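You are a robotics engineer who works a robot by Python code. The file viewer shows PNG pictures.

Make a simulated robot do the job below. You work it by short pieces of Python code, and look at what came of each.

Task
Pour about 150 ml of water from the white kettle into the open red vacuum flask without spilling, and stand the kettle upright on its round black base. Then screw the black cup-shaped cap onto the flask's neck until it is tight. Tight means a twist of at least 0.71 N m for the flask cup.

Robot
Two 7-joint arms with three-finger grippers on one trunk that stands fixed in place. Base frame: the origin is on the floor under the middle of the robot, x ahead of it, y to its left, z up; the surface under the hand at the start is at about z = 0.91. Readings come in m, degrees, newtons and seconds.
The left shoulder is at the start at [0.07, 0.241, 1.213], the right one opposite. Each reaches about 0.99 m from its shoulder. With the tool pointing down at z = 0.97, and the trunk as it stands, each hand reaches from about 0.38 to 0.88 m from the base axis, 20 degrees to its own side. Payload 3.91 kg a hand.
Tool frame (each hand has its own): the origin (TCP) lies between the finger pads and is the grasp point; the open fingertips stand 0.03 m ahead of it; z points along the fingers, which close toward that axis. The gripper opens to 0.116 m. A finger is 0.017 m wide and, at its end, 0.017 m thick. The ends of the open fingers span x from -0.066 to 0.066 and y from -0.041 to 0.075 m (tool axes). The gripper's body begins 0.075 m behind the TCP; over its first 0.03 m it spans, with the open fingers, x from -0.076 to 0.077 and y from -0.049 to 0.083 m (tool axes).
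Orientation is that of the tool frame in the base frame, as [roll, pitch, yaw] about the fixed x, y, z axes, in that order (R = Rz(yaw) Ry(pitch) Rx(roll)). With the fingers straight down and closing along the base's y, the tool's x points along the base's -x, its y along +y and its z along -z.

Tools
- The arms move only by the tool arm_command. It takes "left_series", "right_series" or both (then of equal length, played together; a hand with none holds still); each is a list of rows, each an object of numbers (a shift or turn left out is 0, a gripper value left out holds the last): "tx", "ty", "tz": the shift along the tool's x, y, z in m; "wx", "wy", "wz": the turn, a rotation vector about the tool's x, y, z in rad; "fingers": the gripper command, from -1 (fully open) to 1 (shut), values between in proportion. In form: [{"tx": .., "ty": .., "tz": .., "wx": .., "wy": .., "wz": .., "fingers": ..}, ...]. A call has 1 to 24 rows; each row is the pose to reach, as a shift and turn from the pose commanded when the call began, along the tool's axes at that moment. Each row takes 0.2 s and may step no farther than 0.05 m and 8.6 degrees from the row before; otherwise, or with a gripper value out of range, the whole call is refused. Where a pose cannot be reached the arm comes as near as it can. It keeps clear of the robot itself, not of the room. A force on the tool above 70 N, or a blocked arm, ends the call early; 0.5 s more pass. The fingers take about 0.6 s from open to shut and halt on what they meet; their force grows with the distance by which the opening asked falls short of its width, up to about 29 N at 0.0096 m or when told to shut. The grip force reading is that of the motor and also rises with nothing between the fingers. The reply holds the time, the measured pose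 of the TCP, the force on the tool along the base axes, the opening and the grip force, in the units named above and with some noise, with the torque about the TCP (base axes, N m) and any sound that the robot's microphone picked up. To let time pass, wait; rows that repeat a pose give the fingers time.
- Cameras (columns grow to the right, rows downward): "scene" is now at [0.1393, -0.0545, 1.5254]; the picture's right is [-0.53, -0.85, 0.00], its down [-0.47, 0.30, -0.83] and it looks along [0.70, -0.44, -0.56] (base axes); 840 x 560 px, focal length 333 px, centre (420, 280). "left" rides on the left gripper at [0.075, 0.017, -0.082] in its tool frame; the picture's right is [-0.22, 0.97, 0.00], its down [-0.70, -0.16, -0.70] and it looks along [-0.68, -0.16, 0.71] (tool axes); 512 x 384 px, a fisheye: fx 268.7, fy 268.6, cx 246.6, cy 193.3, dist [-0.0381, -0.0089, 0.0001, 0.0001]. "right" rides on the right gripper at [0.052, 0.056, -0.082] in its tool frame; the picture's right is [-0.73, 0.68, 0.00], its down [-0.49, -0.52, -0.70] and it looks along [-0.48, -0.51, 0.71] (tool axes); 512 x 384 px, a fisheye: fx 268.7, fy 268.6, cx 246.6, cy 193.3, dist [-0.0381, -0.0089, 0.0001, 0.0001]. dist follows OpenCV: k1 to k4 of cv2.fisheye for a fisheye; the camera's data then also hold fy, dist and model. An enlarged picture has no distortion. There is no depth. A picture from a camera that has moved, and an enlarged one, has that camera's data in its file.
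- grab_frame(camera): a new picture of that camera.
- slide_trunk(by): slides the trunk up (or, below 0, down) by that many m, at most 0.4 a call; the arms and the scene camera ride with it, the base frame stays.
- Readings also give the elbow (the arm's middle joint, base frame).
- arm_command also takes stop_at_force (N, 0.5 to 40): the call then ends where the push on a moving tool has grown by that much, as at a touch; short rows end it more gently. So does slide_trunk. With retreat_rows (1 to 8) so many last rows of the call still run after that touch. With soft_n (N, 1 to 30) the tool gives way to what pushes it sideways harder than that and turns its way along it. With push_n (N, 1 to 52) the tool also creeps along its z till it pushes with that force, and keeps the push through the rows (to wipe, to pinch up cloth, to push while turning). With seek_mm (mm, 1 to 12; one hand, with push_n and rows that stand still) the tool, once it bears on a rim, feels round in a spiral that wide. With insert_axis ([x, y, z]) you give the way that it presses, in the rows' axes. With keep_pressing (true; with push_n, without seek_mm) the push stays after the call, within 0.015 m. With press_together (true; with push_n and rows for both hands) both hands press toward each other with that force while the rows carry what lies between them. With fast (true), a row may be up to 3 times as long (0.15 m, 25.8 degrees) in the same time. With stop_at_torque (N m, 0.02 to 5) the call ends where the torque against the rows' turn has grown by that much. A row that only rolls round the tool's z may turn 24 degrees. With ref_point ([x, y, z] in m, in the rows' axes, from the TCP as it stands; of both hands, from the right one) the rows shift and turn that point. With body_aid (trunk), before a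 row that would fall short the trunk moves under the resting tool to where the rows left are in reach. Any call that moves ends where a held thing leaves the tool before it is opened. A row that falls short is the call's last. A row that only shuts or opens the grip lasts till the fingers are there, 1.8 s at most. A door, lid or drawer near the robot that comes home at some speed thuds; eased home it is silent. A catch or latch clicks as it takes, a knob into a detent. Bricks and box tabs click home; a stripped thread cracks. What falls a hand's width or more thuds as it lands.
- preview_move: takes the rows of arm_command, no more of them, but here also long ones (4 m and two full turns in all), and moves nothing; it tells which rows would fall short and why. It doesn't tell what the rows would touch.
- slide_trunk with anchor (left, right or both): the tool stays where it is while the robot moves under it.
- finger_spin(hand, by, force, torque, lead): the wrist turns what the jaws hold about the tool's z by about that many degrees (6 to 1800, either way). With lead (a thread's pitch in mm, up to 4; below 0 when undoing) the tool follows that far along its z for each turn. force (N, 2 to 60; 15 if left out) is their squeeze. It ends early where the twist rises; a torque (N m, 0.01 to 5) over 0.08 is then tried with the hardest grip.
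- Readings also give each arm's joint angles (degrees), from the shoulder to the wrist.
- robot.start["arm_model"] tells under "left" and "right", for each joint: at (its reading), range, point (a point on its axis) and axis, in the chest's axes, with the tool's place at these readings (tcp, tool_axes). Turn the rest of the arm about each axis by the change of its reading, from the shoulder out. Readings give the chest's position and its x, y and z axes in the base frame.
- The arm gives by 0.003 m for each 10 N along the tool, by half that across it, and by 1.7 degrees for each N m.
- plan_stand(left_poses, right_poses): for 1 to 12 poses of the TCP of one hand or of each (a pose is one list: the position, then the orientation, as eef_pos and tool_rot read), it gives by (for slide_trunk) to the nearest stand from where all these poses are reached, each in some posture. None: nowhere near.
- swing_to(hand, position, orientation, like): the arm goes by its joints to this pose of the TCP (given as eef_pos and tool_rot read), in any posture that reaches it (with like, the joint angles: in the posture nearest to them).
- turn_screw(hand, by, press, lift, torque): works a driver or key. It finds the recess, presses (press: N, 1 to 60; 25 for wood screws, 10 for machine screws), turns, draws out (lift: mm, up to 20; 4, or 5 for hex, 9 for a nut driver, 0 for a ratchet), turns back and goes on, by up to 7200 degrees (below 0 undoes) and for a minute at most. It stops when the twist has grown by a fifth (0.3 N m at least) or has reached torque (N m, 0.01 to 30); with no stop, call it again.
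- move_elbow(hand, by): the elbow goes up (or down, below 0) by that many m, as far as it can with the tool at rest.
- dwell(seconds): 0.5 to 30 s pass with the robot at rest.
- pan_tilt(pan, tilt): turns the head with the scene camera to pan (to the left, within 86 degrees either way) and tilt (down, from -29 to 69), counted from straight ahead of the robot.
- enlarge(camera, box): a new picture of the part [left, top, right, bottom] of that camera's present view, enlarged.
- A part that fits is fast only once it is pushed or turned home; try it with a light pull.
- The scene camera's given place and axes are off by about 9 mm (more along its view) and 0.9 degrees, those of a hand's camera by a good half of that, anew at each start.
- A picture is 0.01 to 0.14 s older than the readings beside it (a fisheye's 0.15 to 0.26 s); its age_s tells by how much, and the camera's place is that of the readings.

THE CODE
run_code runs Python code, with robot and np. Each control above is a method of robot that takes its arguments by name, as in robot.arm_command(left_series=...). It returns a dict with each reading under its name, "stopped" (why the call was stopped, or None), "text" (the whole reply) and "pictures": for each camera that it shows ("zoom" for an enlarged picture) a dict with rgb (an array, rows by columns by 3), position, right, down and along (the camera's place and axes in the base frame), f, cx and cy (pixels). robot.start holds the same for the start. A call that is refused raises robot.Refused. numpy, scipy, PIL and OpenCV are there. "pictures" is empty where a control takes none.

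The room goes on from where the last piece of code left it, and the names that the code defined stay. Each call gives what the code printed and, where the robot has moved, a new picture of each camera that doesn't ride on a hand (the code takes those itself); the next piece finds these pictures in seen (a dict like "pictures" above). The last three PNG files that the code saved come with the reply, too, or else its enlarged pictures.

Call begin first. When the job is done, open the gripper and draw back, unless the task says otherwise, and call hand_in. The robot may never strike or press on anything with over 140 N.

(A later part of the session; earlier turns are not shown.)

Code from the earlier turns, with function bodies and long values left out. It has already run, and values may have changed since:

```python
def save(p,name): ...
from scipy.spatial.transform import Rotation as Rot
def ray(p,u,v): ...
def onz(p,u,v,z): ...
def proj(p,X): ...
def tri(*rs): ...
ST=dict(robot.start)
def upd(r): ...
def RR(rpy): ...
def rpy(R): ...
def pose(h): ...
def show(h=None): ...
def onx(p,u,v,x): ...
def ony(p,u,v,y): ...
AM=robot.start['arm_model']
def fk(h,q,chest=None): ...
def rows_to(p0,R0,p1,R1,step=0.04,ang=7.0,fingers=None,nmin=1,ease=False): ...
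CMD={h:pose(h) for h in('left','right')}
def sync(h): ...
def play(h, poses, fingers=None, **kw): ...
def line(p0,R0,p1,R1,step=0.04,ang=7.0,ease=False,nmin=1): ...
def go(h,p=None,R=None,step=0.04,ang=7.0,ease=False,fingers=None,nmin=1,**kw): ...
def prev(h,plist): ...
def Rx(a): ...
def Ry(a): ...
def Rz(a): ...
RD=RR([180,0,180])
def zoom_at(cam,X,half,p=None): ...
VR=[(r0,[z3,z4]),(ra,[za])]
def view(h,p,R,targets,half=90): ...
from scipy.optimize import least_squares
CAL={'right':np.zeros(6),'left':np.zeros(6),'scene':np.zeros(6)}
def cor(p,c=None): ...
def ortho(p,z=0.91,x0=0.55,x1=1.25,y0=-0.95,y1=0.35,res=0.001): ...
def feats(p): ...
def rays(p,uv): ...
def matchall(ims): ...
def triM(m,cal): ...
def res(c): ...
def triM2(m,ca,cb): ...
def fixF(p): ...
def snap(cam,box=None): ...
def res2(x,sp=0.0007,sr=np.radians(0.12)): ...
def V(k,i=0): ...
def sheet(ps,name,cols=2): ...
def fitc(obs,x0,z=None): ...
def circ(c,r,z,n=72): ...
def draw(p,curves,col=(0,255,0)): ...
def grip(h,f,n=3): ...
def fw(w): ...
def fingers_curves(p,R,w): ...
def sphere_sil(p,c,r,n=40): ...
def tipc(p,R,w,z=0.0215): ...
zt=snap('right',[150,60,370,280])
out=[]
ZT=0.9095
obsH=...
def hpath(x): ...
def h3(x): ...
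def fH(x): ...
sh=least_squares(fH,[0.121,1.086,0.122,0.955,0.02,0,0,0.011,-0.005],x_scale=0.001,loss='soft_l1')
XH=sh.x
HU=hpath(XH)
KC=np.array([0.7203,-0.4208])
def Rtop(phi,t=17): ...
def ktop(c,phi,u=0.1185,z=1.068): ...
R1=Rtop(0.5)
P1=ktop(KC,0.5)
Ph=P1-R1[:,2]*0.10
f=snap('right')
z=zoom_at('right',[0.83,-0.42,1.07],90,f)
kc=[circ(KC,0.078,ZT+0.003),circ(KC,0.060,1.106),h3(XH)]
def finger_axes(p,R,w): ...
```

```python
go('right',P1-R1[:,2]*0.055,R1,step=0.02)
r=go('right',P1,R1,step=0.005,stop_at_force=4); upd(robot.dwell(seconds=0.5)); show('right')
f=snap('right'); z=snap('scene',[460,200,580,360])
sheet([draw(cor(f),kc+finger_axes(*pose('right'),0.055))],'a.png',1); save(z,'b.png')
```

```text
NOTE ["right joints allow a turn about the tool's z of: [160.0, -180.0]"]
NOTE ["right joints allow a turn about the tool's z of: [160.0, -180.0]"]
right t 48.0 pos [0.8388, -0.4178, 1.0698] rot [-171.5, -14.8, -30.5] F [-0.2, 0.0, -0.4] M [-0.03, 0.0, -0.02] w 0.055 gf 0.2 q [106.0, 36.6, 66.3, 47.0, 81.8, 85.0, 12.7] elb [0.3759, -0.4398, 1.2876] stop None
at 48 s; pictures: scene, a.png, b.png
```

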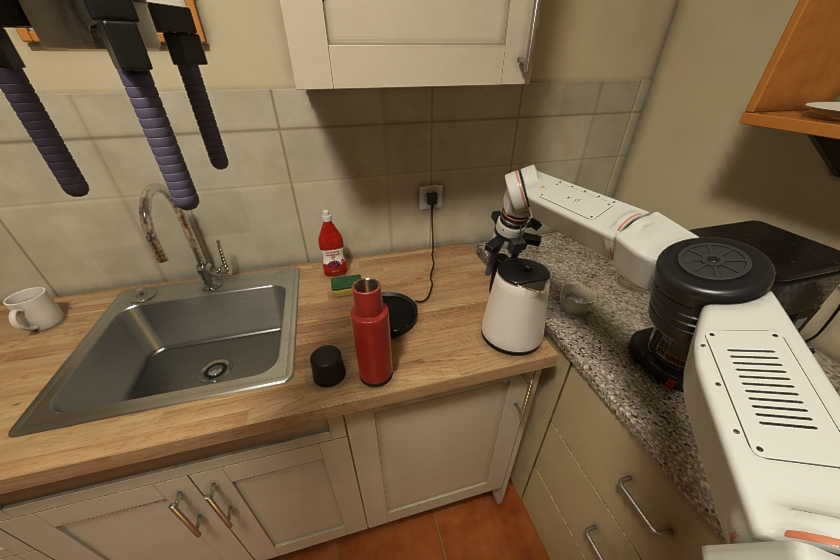

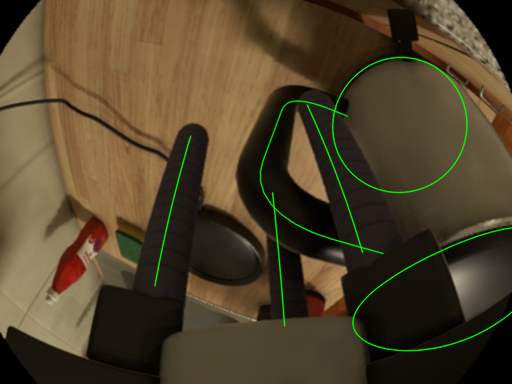

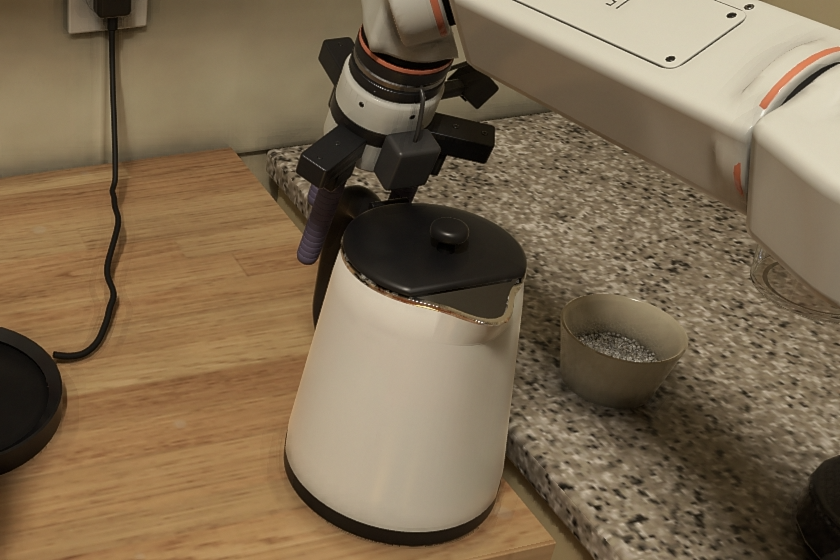

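```python
def meanpose(h,n=3):
    ps=[];Rs=[]
    for i in range(n):
        upd(robot.dwell(seconds=0.5)); p,R=pose(h); ps.append(p);Rs.append(R)
    return np.mean(ps,0),Rot.from_matrix(Rs).mean().as_matrix()
_play=play
def play(h,poses,fingers=None,**kw):
    r=None
    for k in range(0,len(poses),24):
        p0,R0=CMD[h]; rows=[]
        for p,R in poses[k:k+24]:
            row=dict(zip(['tx','ty','tz','wx','wy','wz'],[float(x) for x in np.r_[R0.T@(np.array(p)-p0),Rot.from_matrix(R0.T@R).as_rotvec()]]))
            if fingers is not None: row['fingers']=fingers
            rows.append(row)
        r=upd(robot.arm_command(**{h+'_series':rows},**kw))
        extra=[l for l in r['text'].split('\n') if l.split(':')[0] not in robot.start and 'joints allow' not in l]
        if extra: print('NOTE',extra)
        if r['stopped']:
            print('STOPPED',r['stopped']); sync(h); return r
        p,R=poses[k:k+24][-1]; CMD[h]=(np.array(p),np.array(R))
    return r
CMD['right']=meanpose('right',2); go('right',P1,R1); upd(robot.dwell(seconds=0.5)); show('right')
for w in (0.04,0.032,0.026,0.02,0.0):
    grip('right',fw(w),3); print(w,ST['right_grip_width'],ST['right_gripper_force'],ST['right_contact_force'],ST['right_moment'])
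upd(robot.dwell(seconds=1)); show('right')
f=snap('right'); z=snap('scene',[460,200,580,360])
sheet([draw(cor(f),kc+finger_axes(*pose('right'),ST['right_grip_width']))],'a.png',1); save(z,'b.png')
```

```text
right t 50.2 pos [0.8383, -0.4203, 1.0685] rot [-170.9, -14.6, -30.6] F [-0.4, -0.4, -0.3] M [0.01, 0.01, -0.03] w 0.055 gf 0.0 q [105.7, 36.9, 66.6, 47.0, 82.2, 84.8, 12.5] elb [0.3731, -0.443, 1.2865] stop None
0.04 0.0401 0.1 [0.6, 0.4, -0.2] [0.03, -0.01, 0.03]
0.032 0.0322 0.0 [0.4, 1.0, -0.5] [0.03, 0.01, 0.05]
0.026 0.03 12.2 [-1.1, 1.4, -1.2] [-0.05, -0.07, -0.05]
0.02 0.03 28.1 [-1.9, 2.2, 0.1] [-0.14, -0.25, -0.13]
0.0 0.03 28.5 [-1.2, 1.3, 0.9] [-0.1, -0.16, -0.13]
right t 56.1 pos [0.8379, -0.4204, 1.0676] rot [-171.1, -14.8, -30.7] F [-1.2, 1.5, 0.4] M [-0.07, -0.18, -0.04] w 0.03 gf 27.4 q [105.7, 36.8, 66.5, 46.9, 82.0, 84.6, 12.7] elb [0.3769, -0.4398, 1.285] stop None
at 56 s; pictures: scene, a.png, b.png
```

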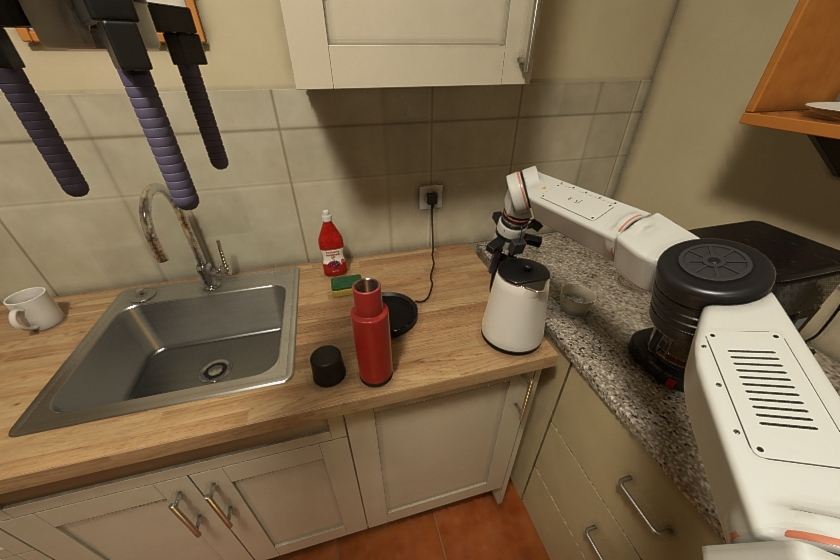

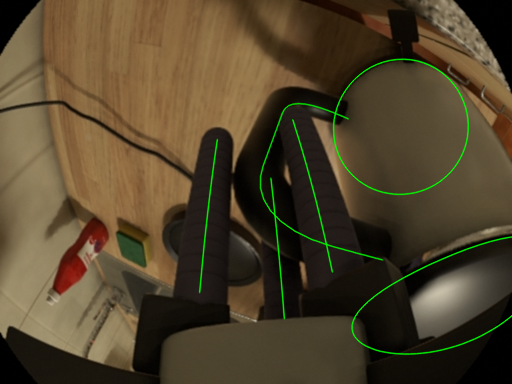

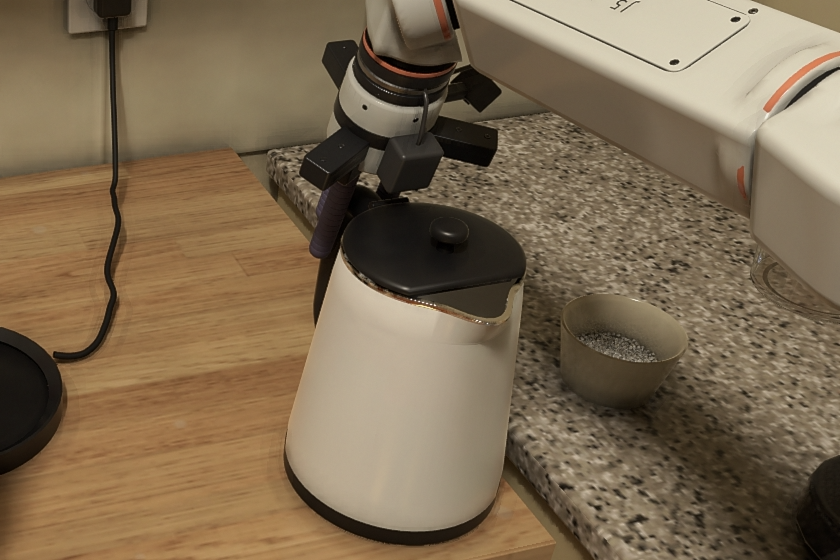

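```python
def kmodel(c,phi,z0=0.0):
    cur=[circ([0,0],0.078,ZT+0.003),circ([0,0],0.060,1.106),np.c_[HU[:,0],np.zeros(len(HU)),HU[:,1]],np.array([[-0.081,0,1.1057]]),np.array([[-0.0142,0,1.1307]])]
    return [a@Rz(phi).T+[c[0],c[1],z0] for a in cur]
def slide(c0,a0,c1,a1,n):
    ps=[]
    for i in range(1,n+1):
        s=0.5-0.5*np.cos(np.pi*i/n); c=np.array(c0)*(1-s)+np.array(c1)*s; a=a0+(a1-a0)*s
        ps.append((ktop(c,a),Rtop(a)))
    r=play('right',ps); show('right'); return r
c1=KC+[0.003,0.012]
slide(KC,0.5,c1,-15,14)
upd(robot.dwell(seconds=0.5)); show('right')
f=snap('right'); z=snap('scene',[460,200,580,360])
sheet([draw(cor(f),kmodel(c1,-15))],'a.png',1); save(z,'b.png')
```

```text
right t 59.2 pos [0.8378, -0.4409, 1.0681] rot [-171.0, -14.4, -45.9] F [0.4, -1.6, 1.4] M [-0.08, 0.07, 0.33] w 0.0293 gf 28.0 q [106.1, 36.1, 64.6, 45.4, 79.4, 85.6, 26.9] elb [0.376, -0.436, 1.2859] stop None
right t 59.7 pos [0.8378, -0.4409, 1.0681] rot [-171.0, -14.4, -45.9] F [0.2, -1.0, 1.2] M [0.05, -0.06, 0.27] w 0.0293 gf 28.3 q [106.1, 36.0, 64.6, 45.4, 79.4, 85.7, 27.0] elb [0.376, -0.436, 1.2859] stop None
at 60 s; pictures: scene, a.png, b.png
```

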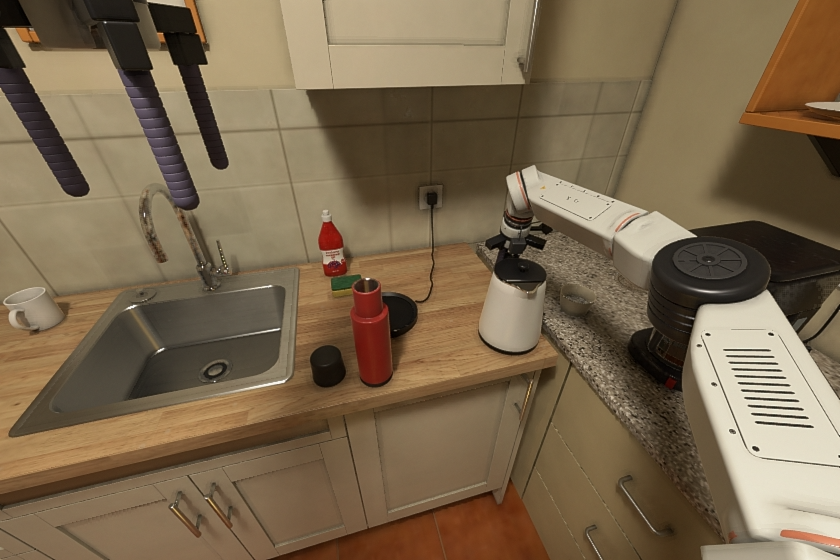

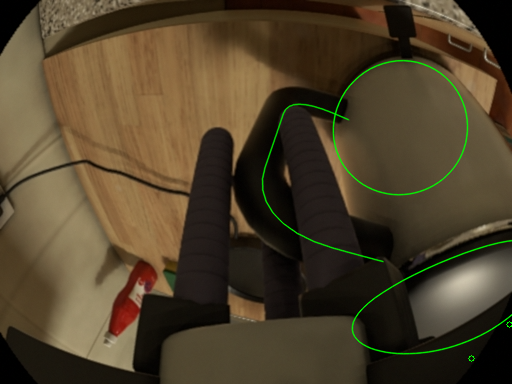

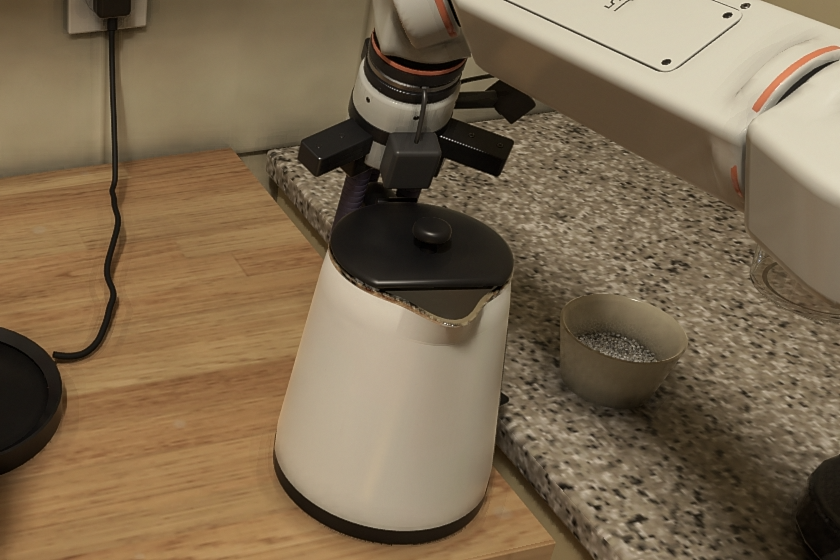

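```python
c2=np.array([0.733,-0.385]); c3=np.array([0.75,-0.325])
slide(c1,-15,c2,-52,22); f1=snap('right')
slide(c2,-52,c3,-85,24)
upd(robot.dwell(seconds=0.5)); show('right')
f=snap('right'); z=snap('scene',[420,200,560,360])
sheet([draw(cor(f1),kmodel(c2,-52)),draw(cor(f),kmodel(c3,-85))],'a.png',2); save(z,'b.png')
```

```text
right t 64.6 pos [0.8066, -0.4791, 1.0676] rot [-171.1, -14.3, -82.6] F [0.1, 2.0, 2.5] M [0.17, -0.16, 0.11] w 0.0302 gf 28.1 q [109.3, 37.5, 58.9, 49.2, 72.0, 92.1, 62.9] elb [0.3684, -0.4447, 1.2994] stop None
right t 69.8 pos [0.7595, -0.4444, 1.0666] rot [-171.3, -14.2, -115.8] F [-2.0, -2.0, 0.3] M [0.02, -0.42, 0.28] w 0.0302 gf 28.6 q [113.1, 37.4, 55.4, 58.5, 67.1, 103.4, 98.1] elb [0.3625, -0.4443, 1.3166] stop None
right t 70.3 pos [0.7598, -0.4441, 1.0666] rot [-171.4, -14.2, -115.8] F [-3.0, -2.0, 1.4] M [0.36, -0.2, 0.37] w 0.0302 gf 28.6 q [113.0, 37.3, 55.4, 58.3, 67.2, 103.6, 97.9] elb [0.3625, -0.4443, 1.3166] stop None
at 70 s; pictures: scene, a.png, b.png
```

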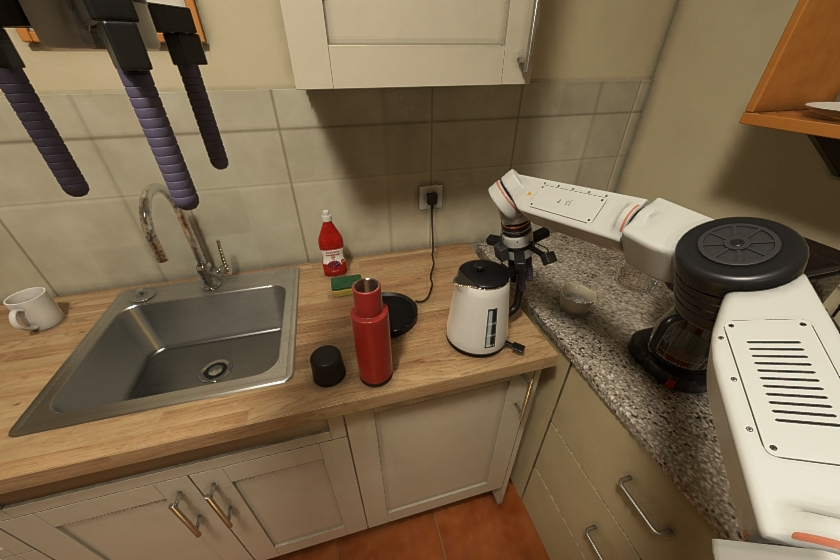

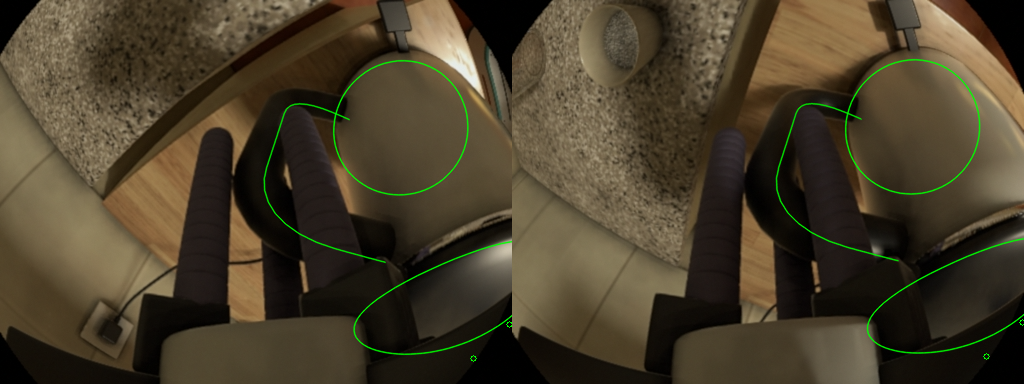

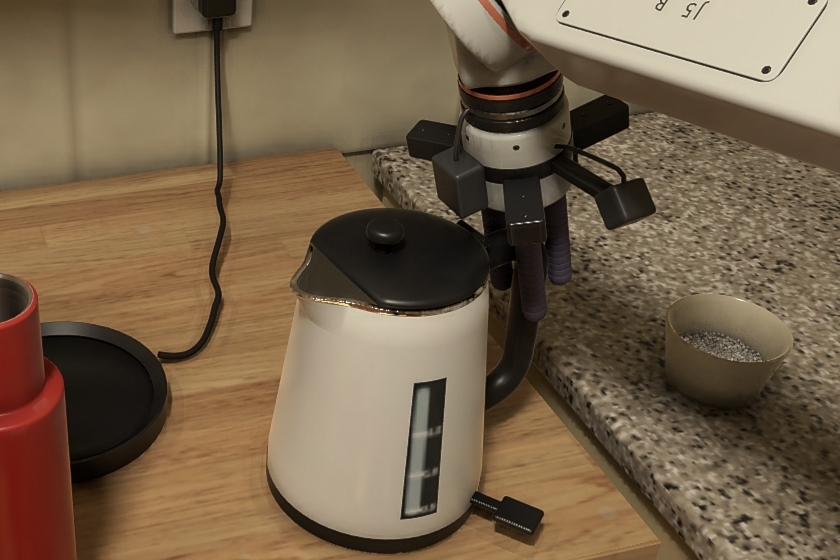

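```python
for w in (0.026,0.034,0.055): grip('right',fw(w),2)
p,R=CMD['right']
go('right',p-R[:,2]*0.05,R,step=0.01); show('right')
go('right',p-R[:,2]*0.13,R,step=0.03)
print(prev('right',[([0.70,-0.44,1.24],Rz(80)@RD),([0.64,-0.42,1.22],Rz(80)@Ry(0)@RD)]))
go('right',[0.66,-0.43,1.24],Rz(80)@RD); grip('right',-1); CMD['right']=meanpose('right',2)
KET=np.array([0.75,-0.35,1.04])
f9=snap('right'); z9=zoom_at('right',KET,95,f9)
zg=snap('scene',[470,295,510,345]); save(zg,'b.png')
sheet([draw(cor(f9),kmodel(c3,-85)),draw(cor(z9),kmodel(c3,-85))],'a.png',2)
```

```text
right t 74.2 pos [0.7579, -0.4283, 1.1166] rot [-171.1, -14.5, -116.2] F [0.2, 0.2, 0.3] M [0.0, 0.02, -0.01] w 0.0551 gf 0.1 q [117.1, 35.3, 54.5, 57.6, 67.1, 108.3, 95.7] elb [0.3618, -0.4315, 1.3418] stop None
every row is in reach
at 79 s; pictures: scene, b.png, a.png
```

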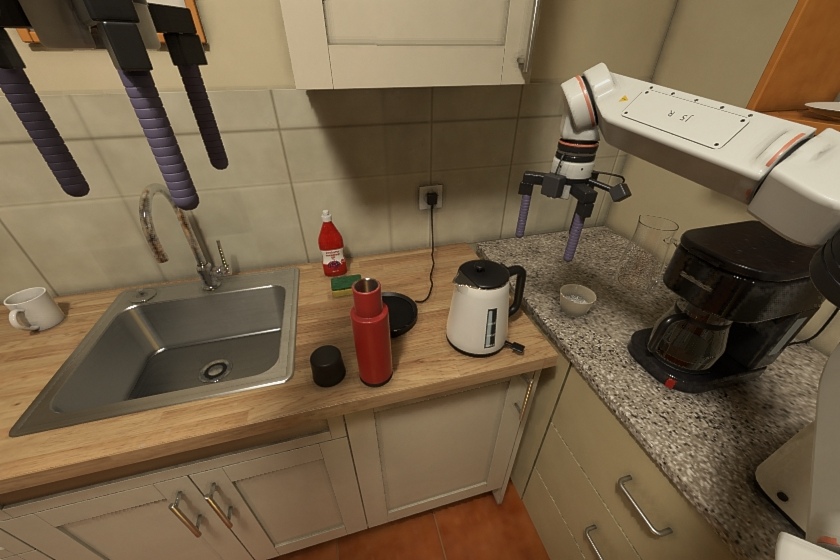

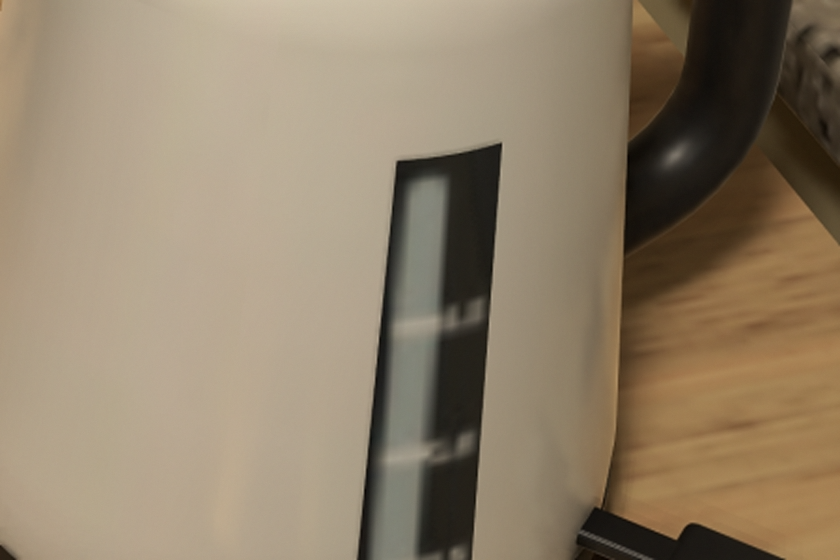

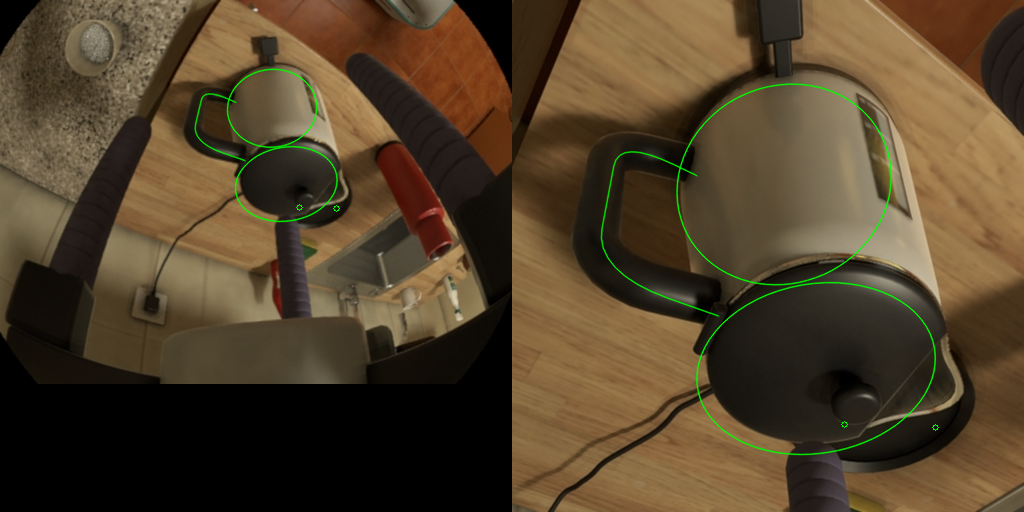

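```python
Z=cor(z9)
kn=onz(Z,344,400,1.1307); sp=onz(Z,446,397,1.1057); print('knob',kn,'spout',sp)
def h3d(c,phi): return np.c_[HU[:,0],np.zeros(len(HU)),HU[:,1]]@Rz(phi).T+[c[0],c[1],0]
def fitK(obs,x0):
    def f(x):
        out=[];C=h3d(x[:2],x[2]); Rk=Rz(x[2]); c=np.r_[x[:2],0]
        for p,o in obs:
            for u,v in o.get('h',[]):
                a,d=ray(p,u,v); out.append(np.linalg.norm(np.cross(C-a,d),axis=1).min()-0.0115)
            for k,X in(('knob',[-0.0142,0,1.1307]),('spout',[-0.0807,0,1.1057])):
                if k in o: out+=list((onz(p,*o[k],X[2])-(Rk@X+c))[:2])
            for u,v in o.get('b',[]): out.append(np.hypot(*(onz(p,u,v,ZT+0.002)[:2]-x[:2]))-0.078)
            for u,v in o.get('rim',[]): out.append(np.hypot(*(onz(p,u,v,1.106)[:2]-x[:2]))-0.060)
        return np.array(out)*1000
    s=least_squares(f,x0,x_scale=[.001,.001,1],loss='soft_l1'); return s.x,np.round(s.fun,1)
K1,e=fitK([(Z,dict(knob=(344,400),spout=(446,397),h=[(68,200),(61,243),(108,205),(135,310),(150,261),(115,131),(85,290)],b=[(300,66),(230,76),(350,88)],rim=[(320,254),(250,272),(400,275)]))],[.75,-.325,-85]); print(K1,e)
def Rside(yaw,tilt=0): return Rz(yaw)@Rx(-tilt)@Ry(-90)@Rz(180)@RD
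print(Rside(0))
def ik(h,p,R,q0,wq=1e-4,ez=None):
    m=AM[h]; lo,hi=np.array(m['range']).T
    def f(q):
        P,Rt,pts=fk(h,q); o=[(P-p)*100,Rot.from_matrix(R.T@Rt).as_rotvec()*30,(q-q0)*wq]
        if ez is not None: o.append([(pts[3,2]-ez)*30])
        return np.concatenate(o)
    s=least_squares(f,np.clip(q0,lo+1,hi-1),bounds=(lo,hi)); return s.x,np.linalg.norm(s.fun[:6]),fk(h,s.x)[2][3]
Gp=np.array([0.765,-0.44,1.038])
qc=np.array(ST['right_joint angles']); print(qc)
pre=Gp-Rside(10)[:,2]*0.10
print(prev('right',[([0.62,-0.44,1.26],Rz(140)@RD),([0.64,-0.46,1.20],Rz(5)@Ry(-45)@Rz(180)@RD),(pre+[0,0,0.05],Rside(10)),(pre,Rside(10)),(Gp,Rside(10)),(Gp+[0,0,0.2],Rside(10)),([0.68,-0.26,1.25],Rside(0)),([0.68,-0.2,1.35],Rside(0,75))]))
for nm,(p,R) in dict(G=(Gp,Rside(10)),pour=(np.array([0.68,-0.2,1.35]),Rside(0,75)),place=(np.array([0.91,-0.23,1.05]),Rside(15))).items():
    for ez in (1.3,1.2,1.1,1.0,0.92):
        for q56 in ((60,60,0),(-60,-60,0),(120,-60,0),(-120,60,0)):
            q,e,el=ik('right',p,R,np.array([80,30,60,90,*q56.__iter__()],float),ez=ez)
            if e<0.05: print(nm,np.round(q),np.round(el,2))
```

```text
knob [ 0.7326 -0.3176  1.1307] spout [ 0.7194 -0.2523  1.1057]
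[  0.737   -0.3305 -77.5982] [-1.7 -1.6 -0.5 -0.5  1.8 -0.3  0.8 -1.4 -0.9 -0.3 -0.6 -3.2 -1.4 -3.
  0.4  0.7 -0.2]
[[ 0. -0.  1.]
 [-0. -1. -0.]
 [ 1. -0. -0.]]
[134.4  47.6  53.8  68.8  74.2 122.8  71.6]
every row is in reach
G [123.  58.  17.  96. 136. -52.   4.] [ 0.26 -0.55  1.3 ]
G [123.  58.  17.  96. 136. -52.   4.] [ 0.26 -0.55  1.3 ]
G [123.  58.  17.  96. -72.  52. 156.] [ 0.26 -0.55  1.3 ]
G [ 91.  74.  65.  96. 125. -32. -18.] [ 0.2  -0.59  1.2 ]
G [ 91.  74.  65.  96. 125. -32. -18.] [ 0.2  -0.59  1.2 ]
G [ 91.  74.  65.  96. -72.  32. 146.] [ 0.2  -0.59  1.2 ]
G [ 33.  70. 136.  96. 128. -14. -48.] [ 0.17 -0.58  1.1 ]
G [ 33.  70. 136.  96. 128. -14. -48.] [ 0.17 -0.58  1.1 ]
G [ 33.  70. 136.  96. -59.  14. 125.] [ 0.17 -0.58  1.1 ]
pour [114.  59.  85. 125.  -0.  78. -13.] [ 0.27 -0.54  1.3 ]
pour [114.  59.  85. 125.  -0.  78. -13.] [ 0.27 -0.54  1.3 ]
pour [114.  59.  85. 125.  -0.  78. -13.] [ 0.27 -0.54  1.3 ]
pour [ 83.  55. 120. 125.  -7.  86. -33.] [ 0.31 -0.53  1.2 ]
pour [ 83.  55. 120. 125.  -7.  86. -33.] [ 0.31 -0.53  1.2 ]
pour [ 83.  55. 120. 125.  -7.  86. -33.] [ 0.31 -0.53  1.2 ]
pour [ 62.  42. 145. 125. -15.  92. -53.] [ 0.34 -0.48  1.1 ]
pour [ 62.  42. 145. 125. -15.  92. -53.] [ 0.34 -0.48  1.1 ]
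pour [ 62.  42. 145. 125. -15.  92. -53.] [ 0.34 -0.48  1.1 ]
place [110.  24.  25.  75. -50.  51. 160.] [ 0.41 -0.38  1.3 ]
place [110.  24.  25.  75. 157. -51.   6.] [ 0.41 -0.38  1.3 ]
place [110.  24.  25.  75. -50.  51. 160.] [ 0.41 -0.38  1.3 ]
place [ 90.  40.  66.  75. -52.  34. 136.] [ 0.37 -0.46  1.2 ]
place [ 90.  40.  66.  75. 145. -34. -27.] [ 0.37 -0.46  1.2 ]
place [ 90.  40.  66.  75. -52.  34. 136.] [ 0.37 -0.46  1.2 ]
place [ 66.  42. 105.  75. -41.  20. 105.] [ 0.35 -0.46  1.1 ]
place [ 66.  42. 105.  75. 149. -20. -64.] [ 0.35 -0.46  1.1 ]
place [ 66.  42. 105.  75. -41.  20. 105.] [ 0.35 -0.46  1.1 ]
place [ 45.  30. 143.  75.  10.  15.  28.] [ 0.32 -0.41  1.  ]
place [  45.   30.  143.   75. -163.  -15. -144.] [ 0.32 -0.41  1.  ]
place [ 45.  30. 143.  75.  10.  15.  28.] [ 0.32 -0.41  1.  ]
at 79 s; pictures: scene
```

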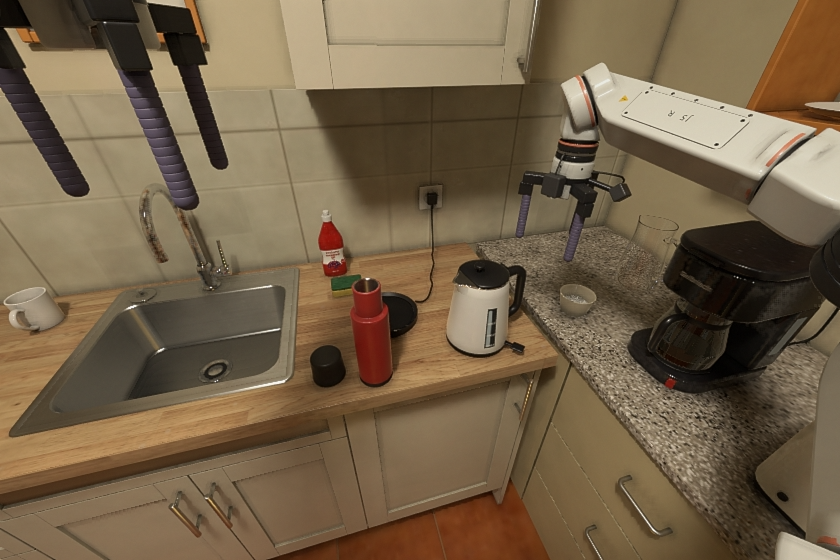

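```python
def kside(K,u=0.1125,z=1.02,d=0.008):
    R=Rside(K[2]+90); p=np.array([K[0]+u*np.cos(np.radians(K[2])),K[1]+u*np.sin(np.radians(K[2])),z])+R[:,2]*d
    return p,R
Gp,GR=kside(K1); pre=Gp-GR[:,2]*0.11; print(Gp,pre)
grip('right',fw(0.059))
go('right',[0.62,-0.44,1.26],Rz(140)@RD); show('right')
go('right',[0.64,-0.45,1.21],Rz(5)@Ry(-45)@Rz(180)@RD,ang=5); show('right')
go('right',pre+[0,0,0.12],Rz(10)@Ry(-75)@Rz(180)@RD,ang=4); show('right')
f=snap('right'); sheet([draw(cor(f),kmodel(K1[:2],K1[2]))],'a.png',1)
```

```text
[ 0.7689 -0.4387  1.02  ] [ 0.6615 -0.4623  1.02  ]
right t 82.2 pos [0.6189, -0.4384, 1.2592] rot [179.8, 0.5, -40.2] F [-0.6, -0.5, 0.6] M [-0.04, 0.0, -0.01] w 0.0588 gf 0.1 q [143.0, 50.4, 47.6, 75.3, 75.5, 125.1, 11.6] elb [0.2412, -0.5101, 1.4038] stop None
right t 85.2 pos [0.6399, -0.4488, 1.2088] rot [179.9, -44.7, 5.2] F [-0.2, 0.5, 1.3] M [-0.01, -0.01, 0.03] w 0.0588 gf 0.1 q [143.8, 82.3, 55.1, 110.0, 64.1, 74.9, 2.9] elb [0.1277, -0.6026, 1.2649] stop None
right t 87.4 pos [0.6594, -0.4605, 1.1396] rot [-179.3, -74.5, 9.3] F [-0.8, 0.6, -0.5] M [-0.03, -0.02, -0.02] w 0.0588 gf 0.0 q [136.8, 97.4, 44.9, 117.1, 47.9, 25.9, 26.1] elb [0.0688, -0.6114, 1.1784] stop None
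at 87 s; pictures: scene, a.png
```

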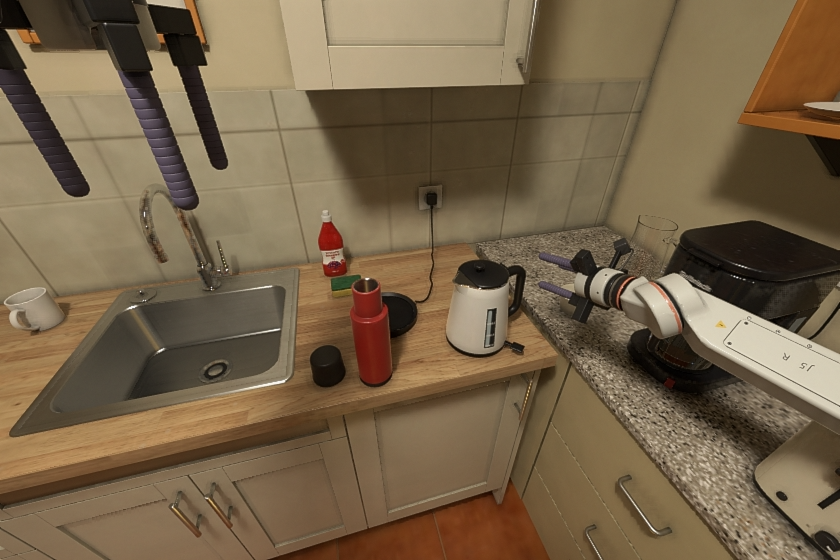

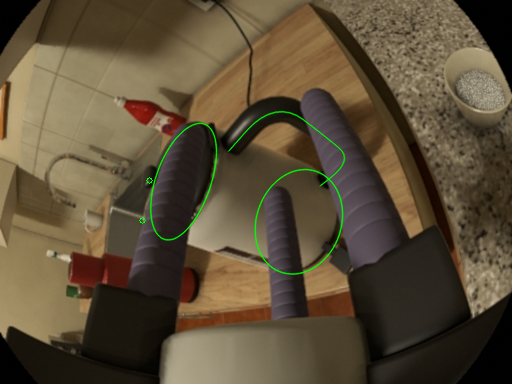

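```python
upd(robot.pan_tilt(pan=-75,tilt=40)); sa=snap('scene'); save(sa,'a.png')
upd(robot.pan_tilt(pan=-30,tilt=35))
sheet([VR[0][0],VR[1][0],VR[2][0],VR[3][0]],'b.png')
```

```text
at 91 s; pictures: scene, a.png, b.png
```

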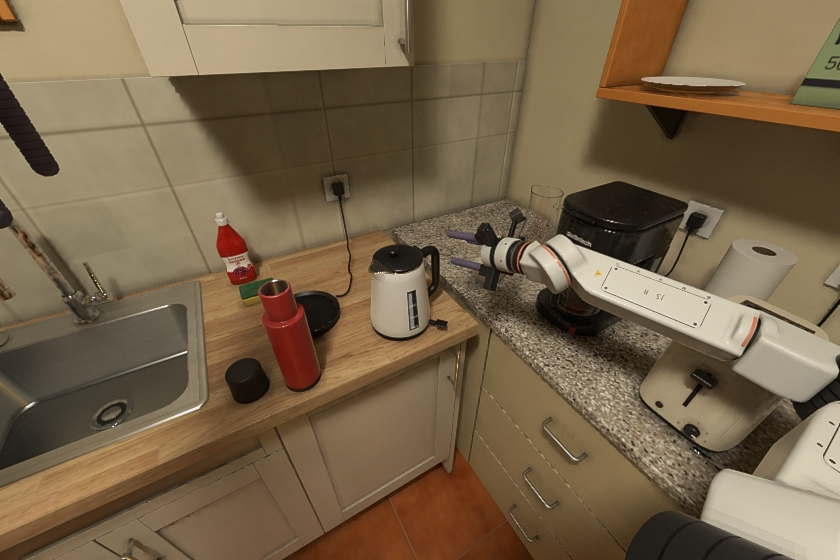

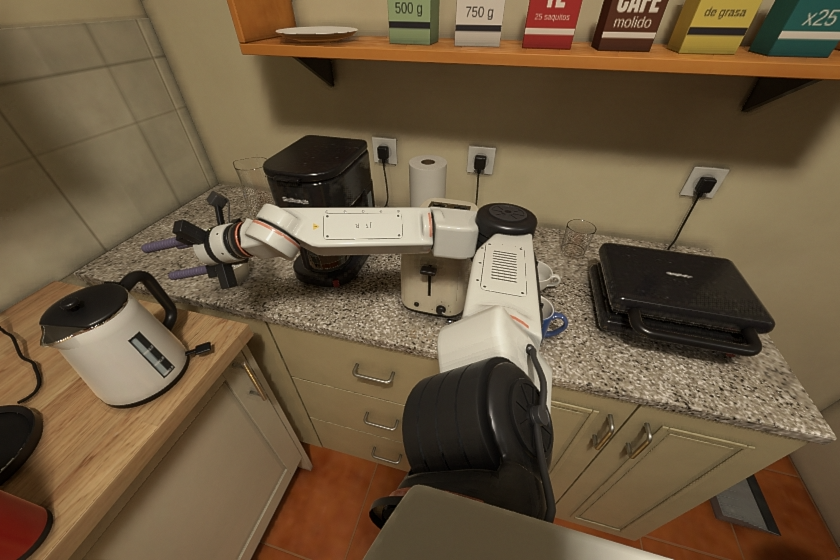

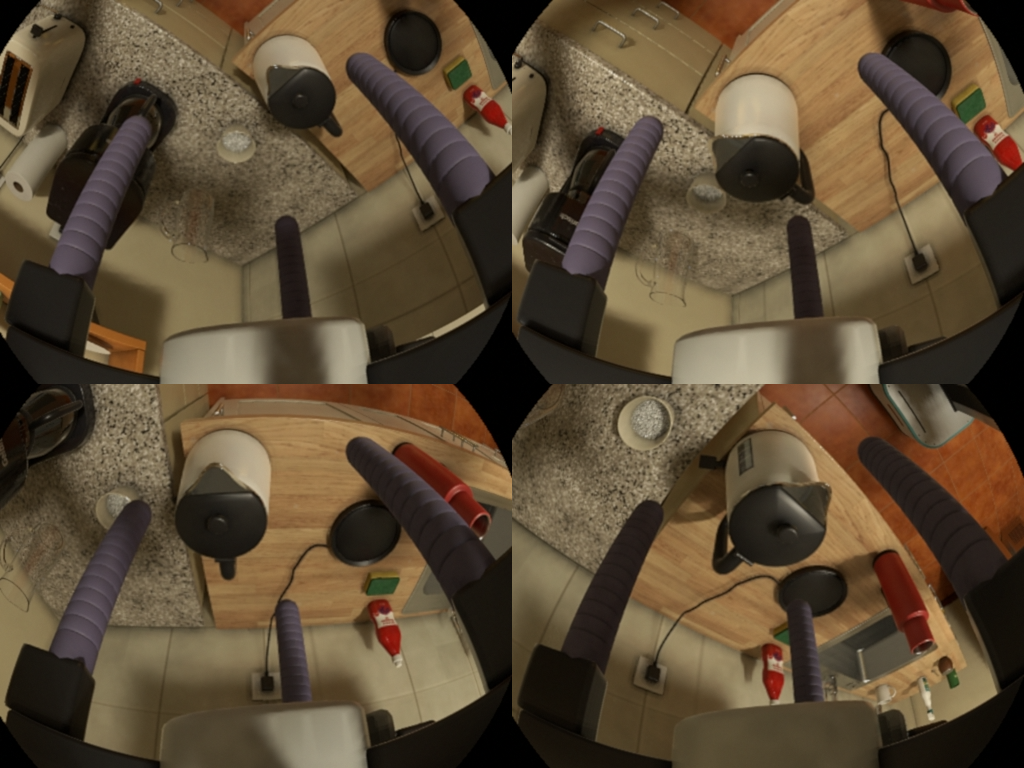

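```python
print('toaster front bottom',onz(sa,402,305,ZT),onz(sa,462,322,ZT))
print('toaster top',onz(V(0,-1),32,72,1.09),onz(V(0,-1),20,135,1.09),onz(V(0,-1),10,45,1.09), 'tri', tri(ray(V(0,-1),36,31),ray(sa,427,270)))
print('slot end',tri(ray(V(0,-1),22,132),ray(sa,430,204)))
q=np.array(ST['right_joint angles'])
way=[([0.66,-0.46,1.16],Rz(-15)@Ry(-75)@Rz(180)@RD,1.2),([0.66,-0.46,1.16],Rz(-15)@Ry(-75)@Rz(180)@RD,1.32),([0.66,-0.46,1.12],Rside(-15),1.32),([0.66,-0.46,1.02],Rside(-10),1.30),(pre,GR,1.28),(Gp,GR,1.28),(Gp+[0,0,.02],GR,1.28)]
p0,R0=CMD['right']; e0=ST['right_elbow'][2]
for p,R,ez in way:
    L=line(p0,R0,np.array(p),R,0.02,4,nmin=4)
    for i,(a,b) in enumerate(L): q,e,el=ik('right',a,b,q,ez=e0+(ez-e0)*(i+1)/len(L))
    print(np.round(q),round(e,3),el); p0,R0,e0=np.array(p),R,ez
```

```text
toaster front bottom [ 0.2823 -0.6793  0.9095] [ 0.1223 -0.6609  0.9095]
toaster top [ 0.2612 -0.6943  1.09  ] [ 0.2703 -0.8794  1.09  ] [ 0.1641 -0.6684  1.09  ] tri (array([ 0.2103, -0.6286,  1.0699]), [0.008472682035542281, 0.008472682035541901])
slot end (array([ 0.2659, -0.8832,  1.0874]), [0.009976378077085901, 0.009976378077085638])
[ 50.  87. 132. 124.   3.  63.  58.] 0.0 [ 0.1185 -0.6106  1.2   ]
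[169.  72.   4. 124.   2.  56.  83.] 0.0 [ 0.1238 -0.5941  1.32  ]
[153.  69.   4. 124. -37.  70. 107.] 0.0 [ 0.1616 -0.5862  1.32  ]
[132.  64.   7. 117. -54.  75. 122.] 0.0 [ 0.2123 -0.5743  1.3   ]
[142.  73.  -1. 108. -85.  50. 155.] 0.0 [ 0.1622 -0.596   1.28  ]
[117.  59.  22.  93. -77.  51. 160.] 0.0 [ 0.2642 -0.5518  1.28  ]
[119.  61.  24.  94. -76.  46. 159.] 0.0 [ 0.2492 -0.5608  1.28  ]
at 91 s; pictures: none, as the robot has not moved
```

```python
go('right',[0.68,-0.46,1.19],Rz(-15)@Ry(-75)@Rz(180)@RD,step=0.015,ang=4); show('right')
r=upd(robot.move_elbow(hand='right',by=float(1.32-ST['right_elbow'][2]))); show('right')
go('right',[0.67,-0.46,1.15],Rside(-15),step=0.015,ang=3); show('right')
```

```text
right t 92.3 pos [0.679, -0.4588, 1.19] rot [180.0, -74.5, -14.8] F [0.2, 0.4, 0.1] M [0.02, 0.02, -0.01] w 0.0588 gf 0.1 q [141.1, 82.7, 42.0, 121.4, 8.9, 61.4, 61.9] elb [0.1306, -0.6053, 1.2531] stop None
right t 94.1 pos [0.679, -0.4593, 1.1898] rot [180.0, -74.5, -14.8] F [0.5, -0.2, -0.2] M [0.0, 0.05, -0.02] w 0.0588 gf 0.2 q [164.2, 73.6, 14.4, 121.3, 9.2, 56.6, 74.5] elb [0.1321, -0.5941, 1.3114] stop None
right t 95.5 pos [0.6676, -0.46, 1.1504] rot [153.1, -89.5, 11.9] F [0.5, 0.6, -1.1] M [0.0, 0.02, 0.0] w 0.0588 gf 0.1 q [150.3, 81.1, 17.2, 124.2, -28.7, 63.6, 90.7] elb [0.1264, -0.6063, 1.2569] stop None
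at 96 s; pictures: scene
```

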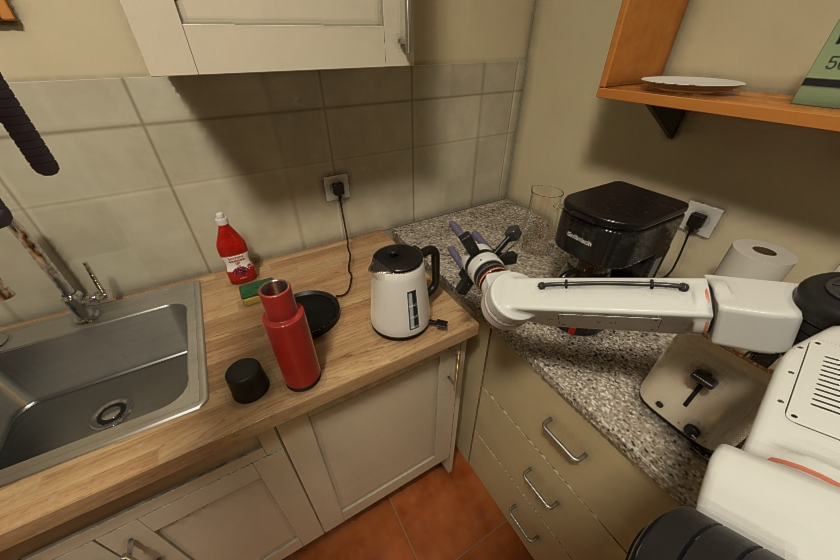

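```python
r=upd(robot.slide_trunk(by=0.07,anchor='right')); show('right'); print(ST['chest position'])
def keep_elbow(h,z):
    if ST[h+'_elbow'][2]<z-0.015:
        upd(robot.move_elbow(hand=h,by=float(z-ST[h+'_elbow'][2]))); print('elbow',ST[h+'_elbow'],ST[h+'_joint angles'])
keep_elbow('right',1.3)
go('right',[0.665,-0.46,1.09],Rside(-10),step=0.015,ang=3); show('right'); keep_elbow('right',1.29)
go('right',[0.66,-0.462,1.05],Rside(0),step=0.015,ang=3); show('right'); keep_elbow('right',1.27)
```

```text
right t 97.2 pos [0.6672, -0.4611, 1.1492] rot [154.0, -89.4, 11.0] F [-0.4, 0.0, -0.5] M [0.02, 0.03, 0.0] w 0.0588 gf 0.2 q [136.9, 75.8, 18.4, 121.5, -41.0, 69.5, 102.4] elb [0.1608, -0.598, 1.3344] stop None
[0.0048, -0.0029, 1.2819]
right t 99.1 pos [0.663, -0.4599, 1.0899] rot [150.7, -89.7, 19.0] F [0.8, 0.5, -0.4] M [-0.02, -0.02, 0.01] w 0.0588 gf 0.1 q [127.5, 74.6, 18.4, 117.5, -53.0, 68.4, 113.8] elb [0.1768, -0.5941, 1.3234] stop None
right t 100.4 pos [0.6589, -0.4621, 1.0494] rot [179.8, -89.7, 0.0] F [0.5, -0.1, -0.8] M [0.0, -0.02, 0.03] w 0.0588 gf 0.0 q [123.2, 76.4, 17.3, 112.1, -68.2, 59.2, 130.1] elb [0.169, -0.5986, 1.3073] stop None
at 100 s; pictures: scene
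```

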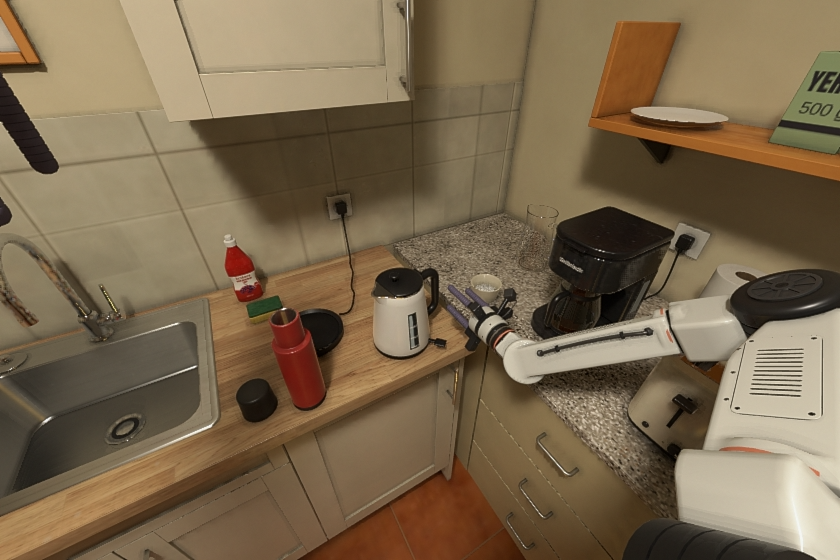

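```python
CMD['right']=meanpose('right',2)
go('right',pre,GR,step=0.01,ang=3); pm=meanpose('right',2); show('right'); print(pm[0]-pre,np.degrees(Rot.from_matrix(GR.T@pm[1]).as_rotvec()))
print(prev('right',[(Gp,GR),(Gp+[0,0,0.03],GR)]))
f=snap('right'); z10=zoom_at('right',[0.75,-0.40,1.02],125,f)
sheet([draw(cor(f),kmodel(K1[:2],K1[2])),draw(cor(z10),kmodel(K1[:2],K1[2]))],'a.png',2)
```

```text
right t 103.8 pos [0.6594, -0.4624, 1.0208] rot [-85.8, -90.0, -81.8] F [-0.4, 0.1, 0.3] M [0.0, -0.01, 0.05] w 0.0588 gf 0.0 q [118.4, 74.0, 16.4, 103.2, -90.5, 56.1, 153.2] elb [0.1812, -0.5934, 1.3088] stop None
[-0.0017  0.0001  0.0007] [ 0.0482 -0.0021  0.05  ]
every row is in reach
at 104 s; pictures: scene, a.png
```

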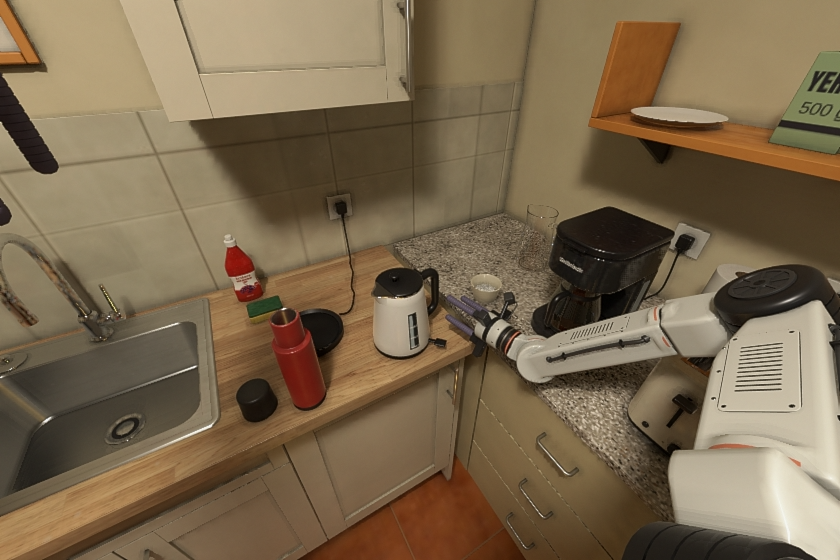

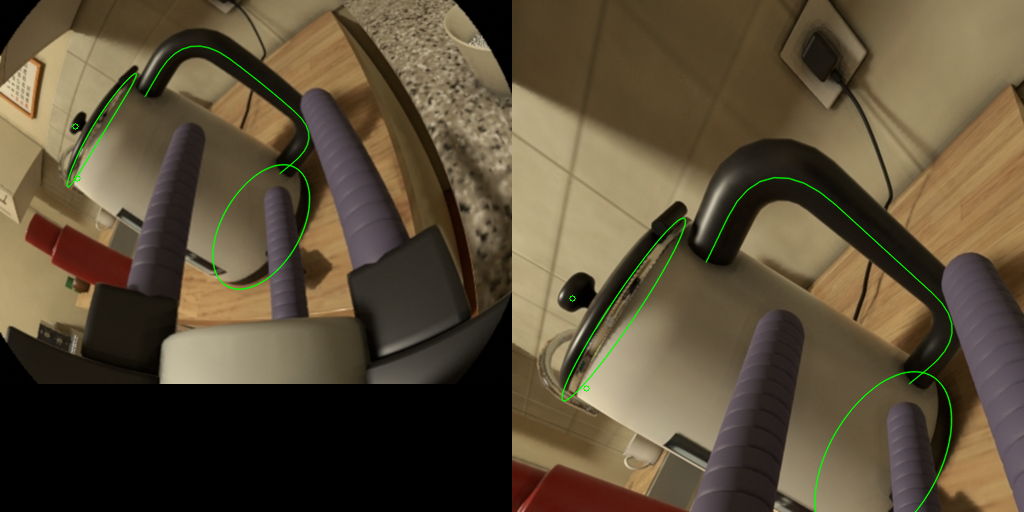

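```python
Gp2=Gp+[0,0,0.003]
CMD['right']=pm
go('right',Gp2-GR[:,2]*0.06,GR,step=0.012)
r=go('right',Gp2,GR,step=0.005,stop_at_force=4); upd(robot.dwell(seconds=0.5)); show('right')
f=snap('right'); z=snap('scene',[365,250,485,370])
sheet([draw(cor(f),kmodel(K1[:2],K1[2]))],'a.png',1); save(z,'b.png')
```

```text
right t 108.5 pos [0.7693, -0.4384, 1.0232] rot [-92.5, -89.9, -75.0] F [0.3, -0.6, -0.5] M [0.0, -0.01, 0.01] w 0.0588 gf 0.1 q [107.1, 55.2, 24.0, 87.8, -80.5, 59.1, 159.5] elb [0.289, -0.5359, 1.3222] stop None
at 108 s; pictures: scene, a.png, b.png
```

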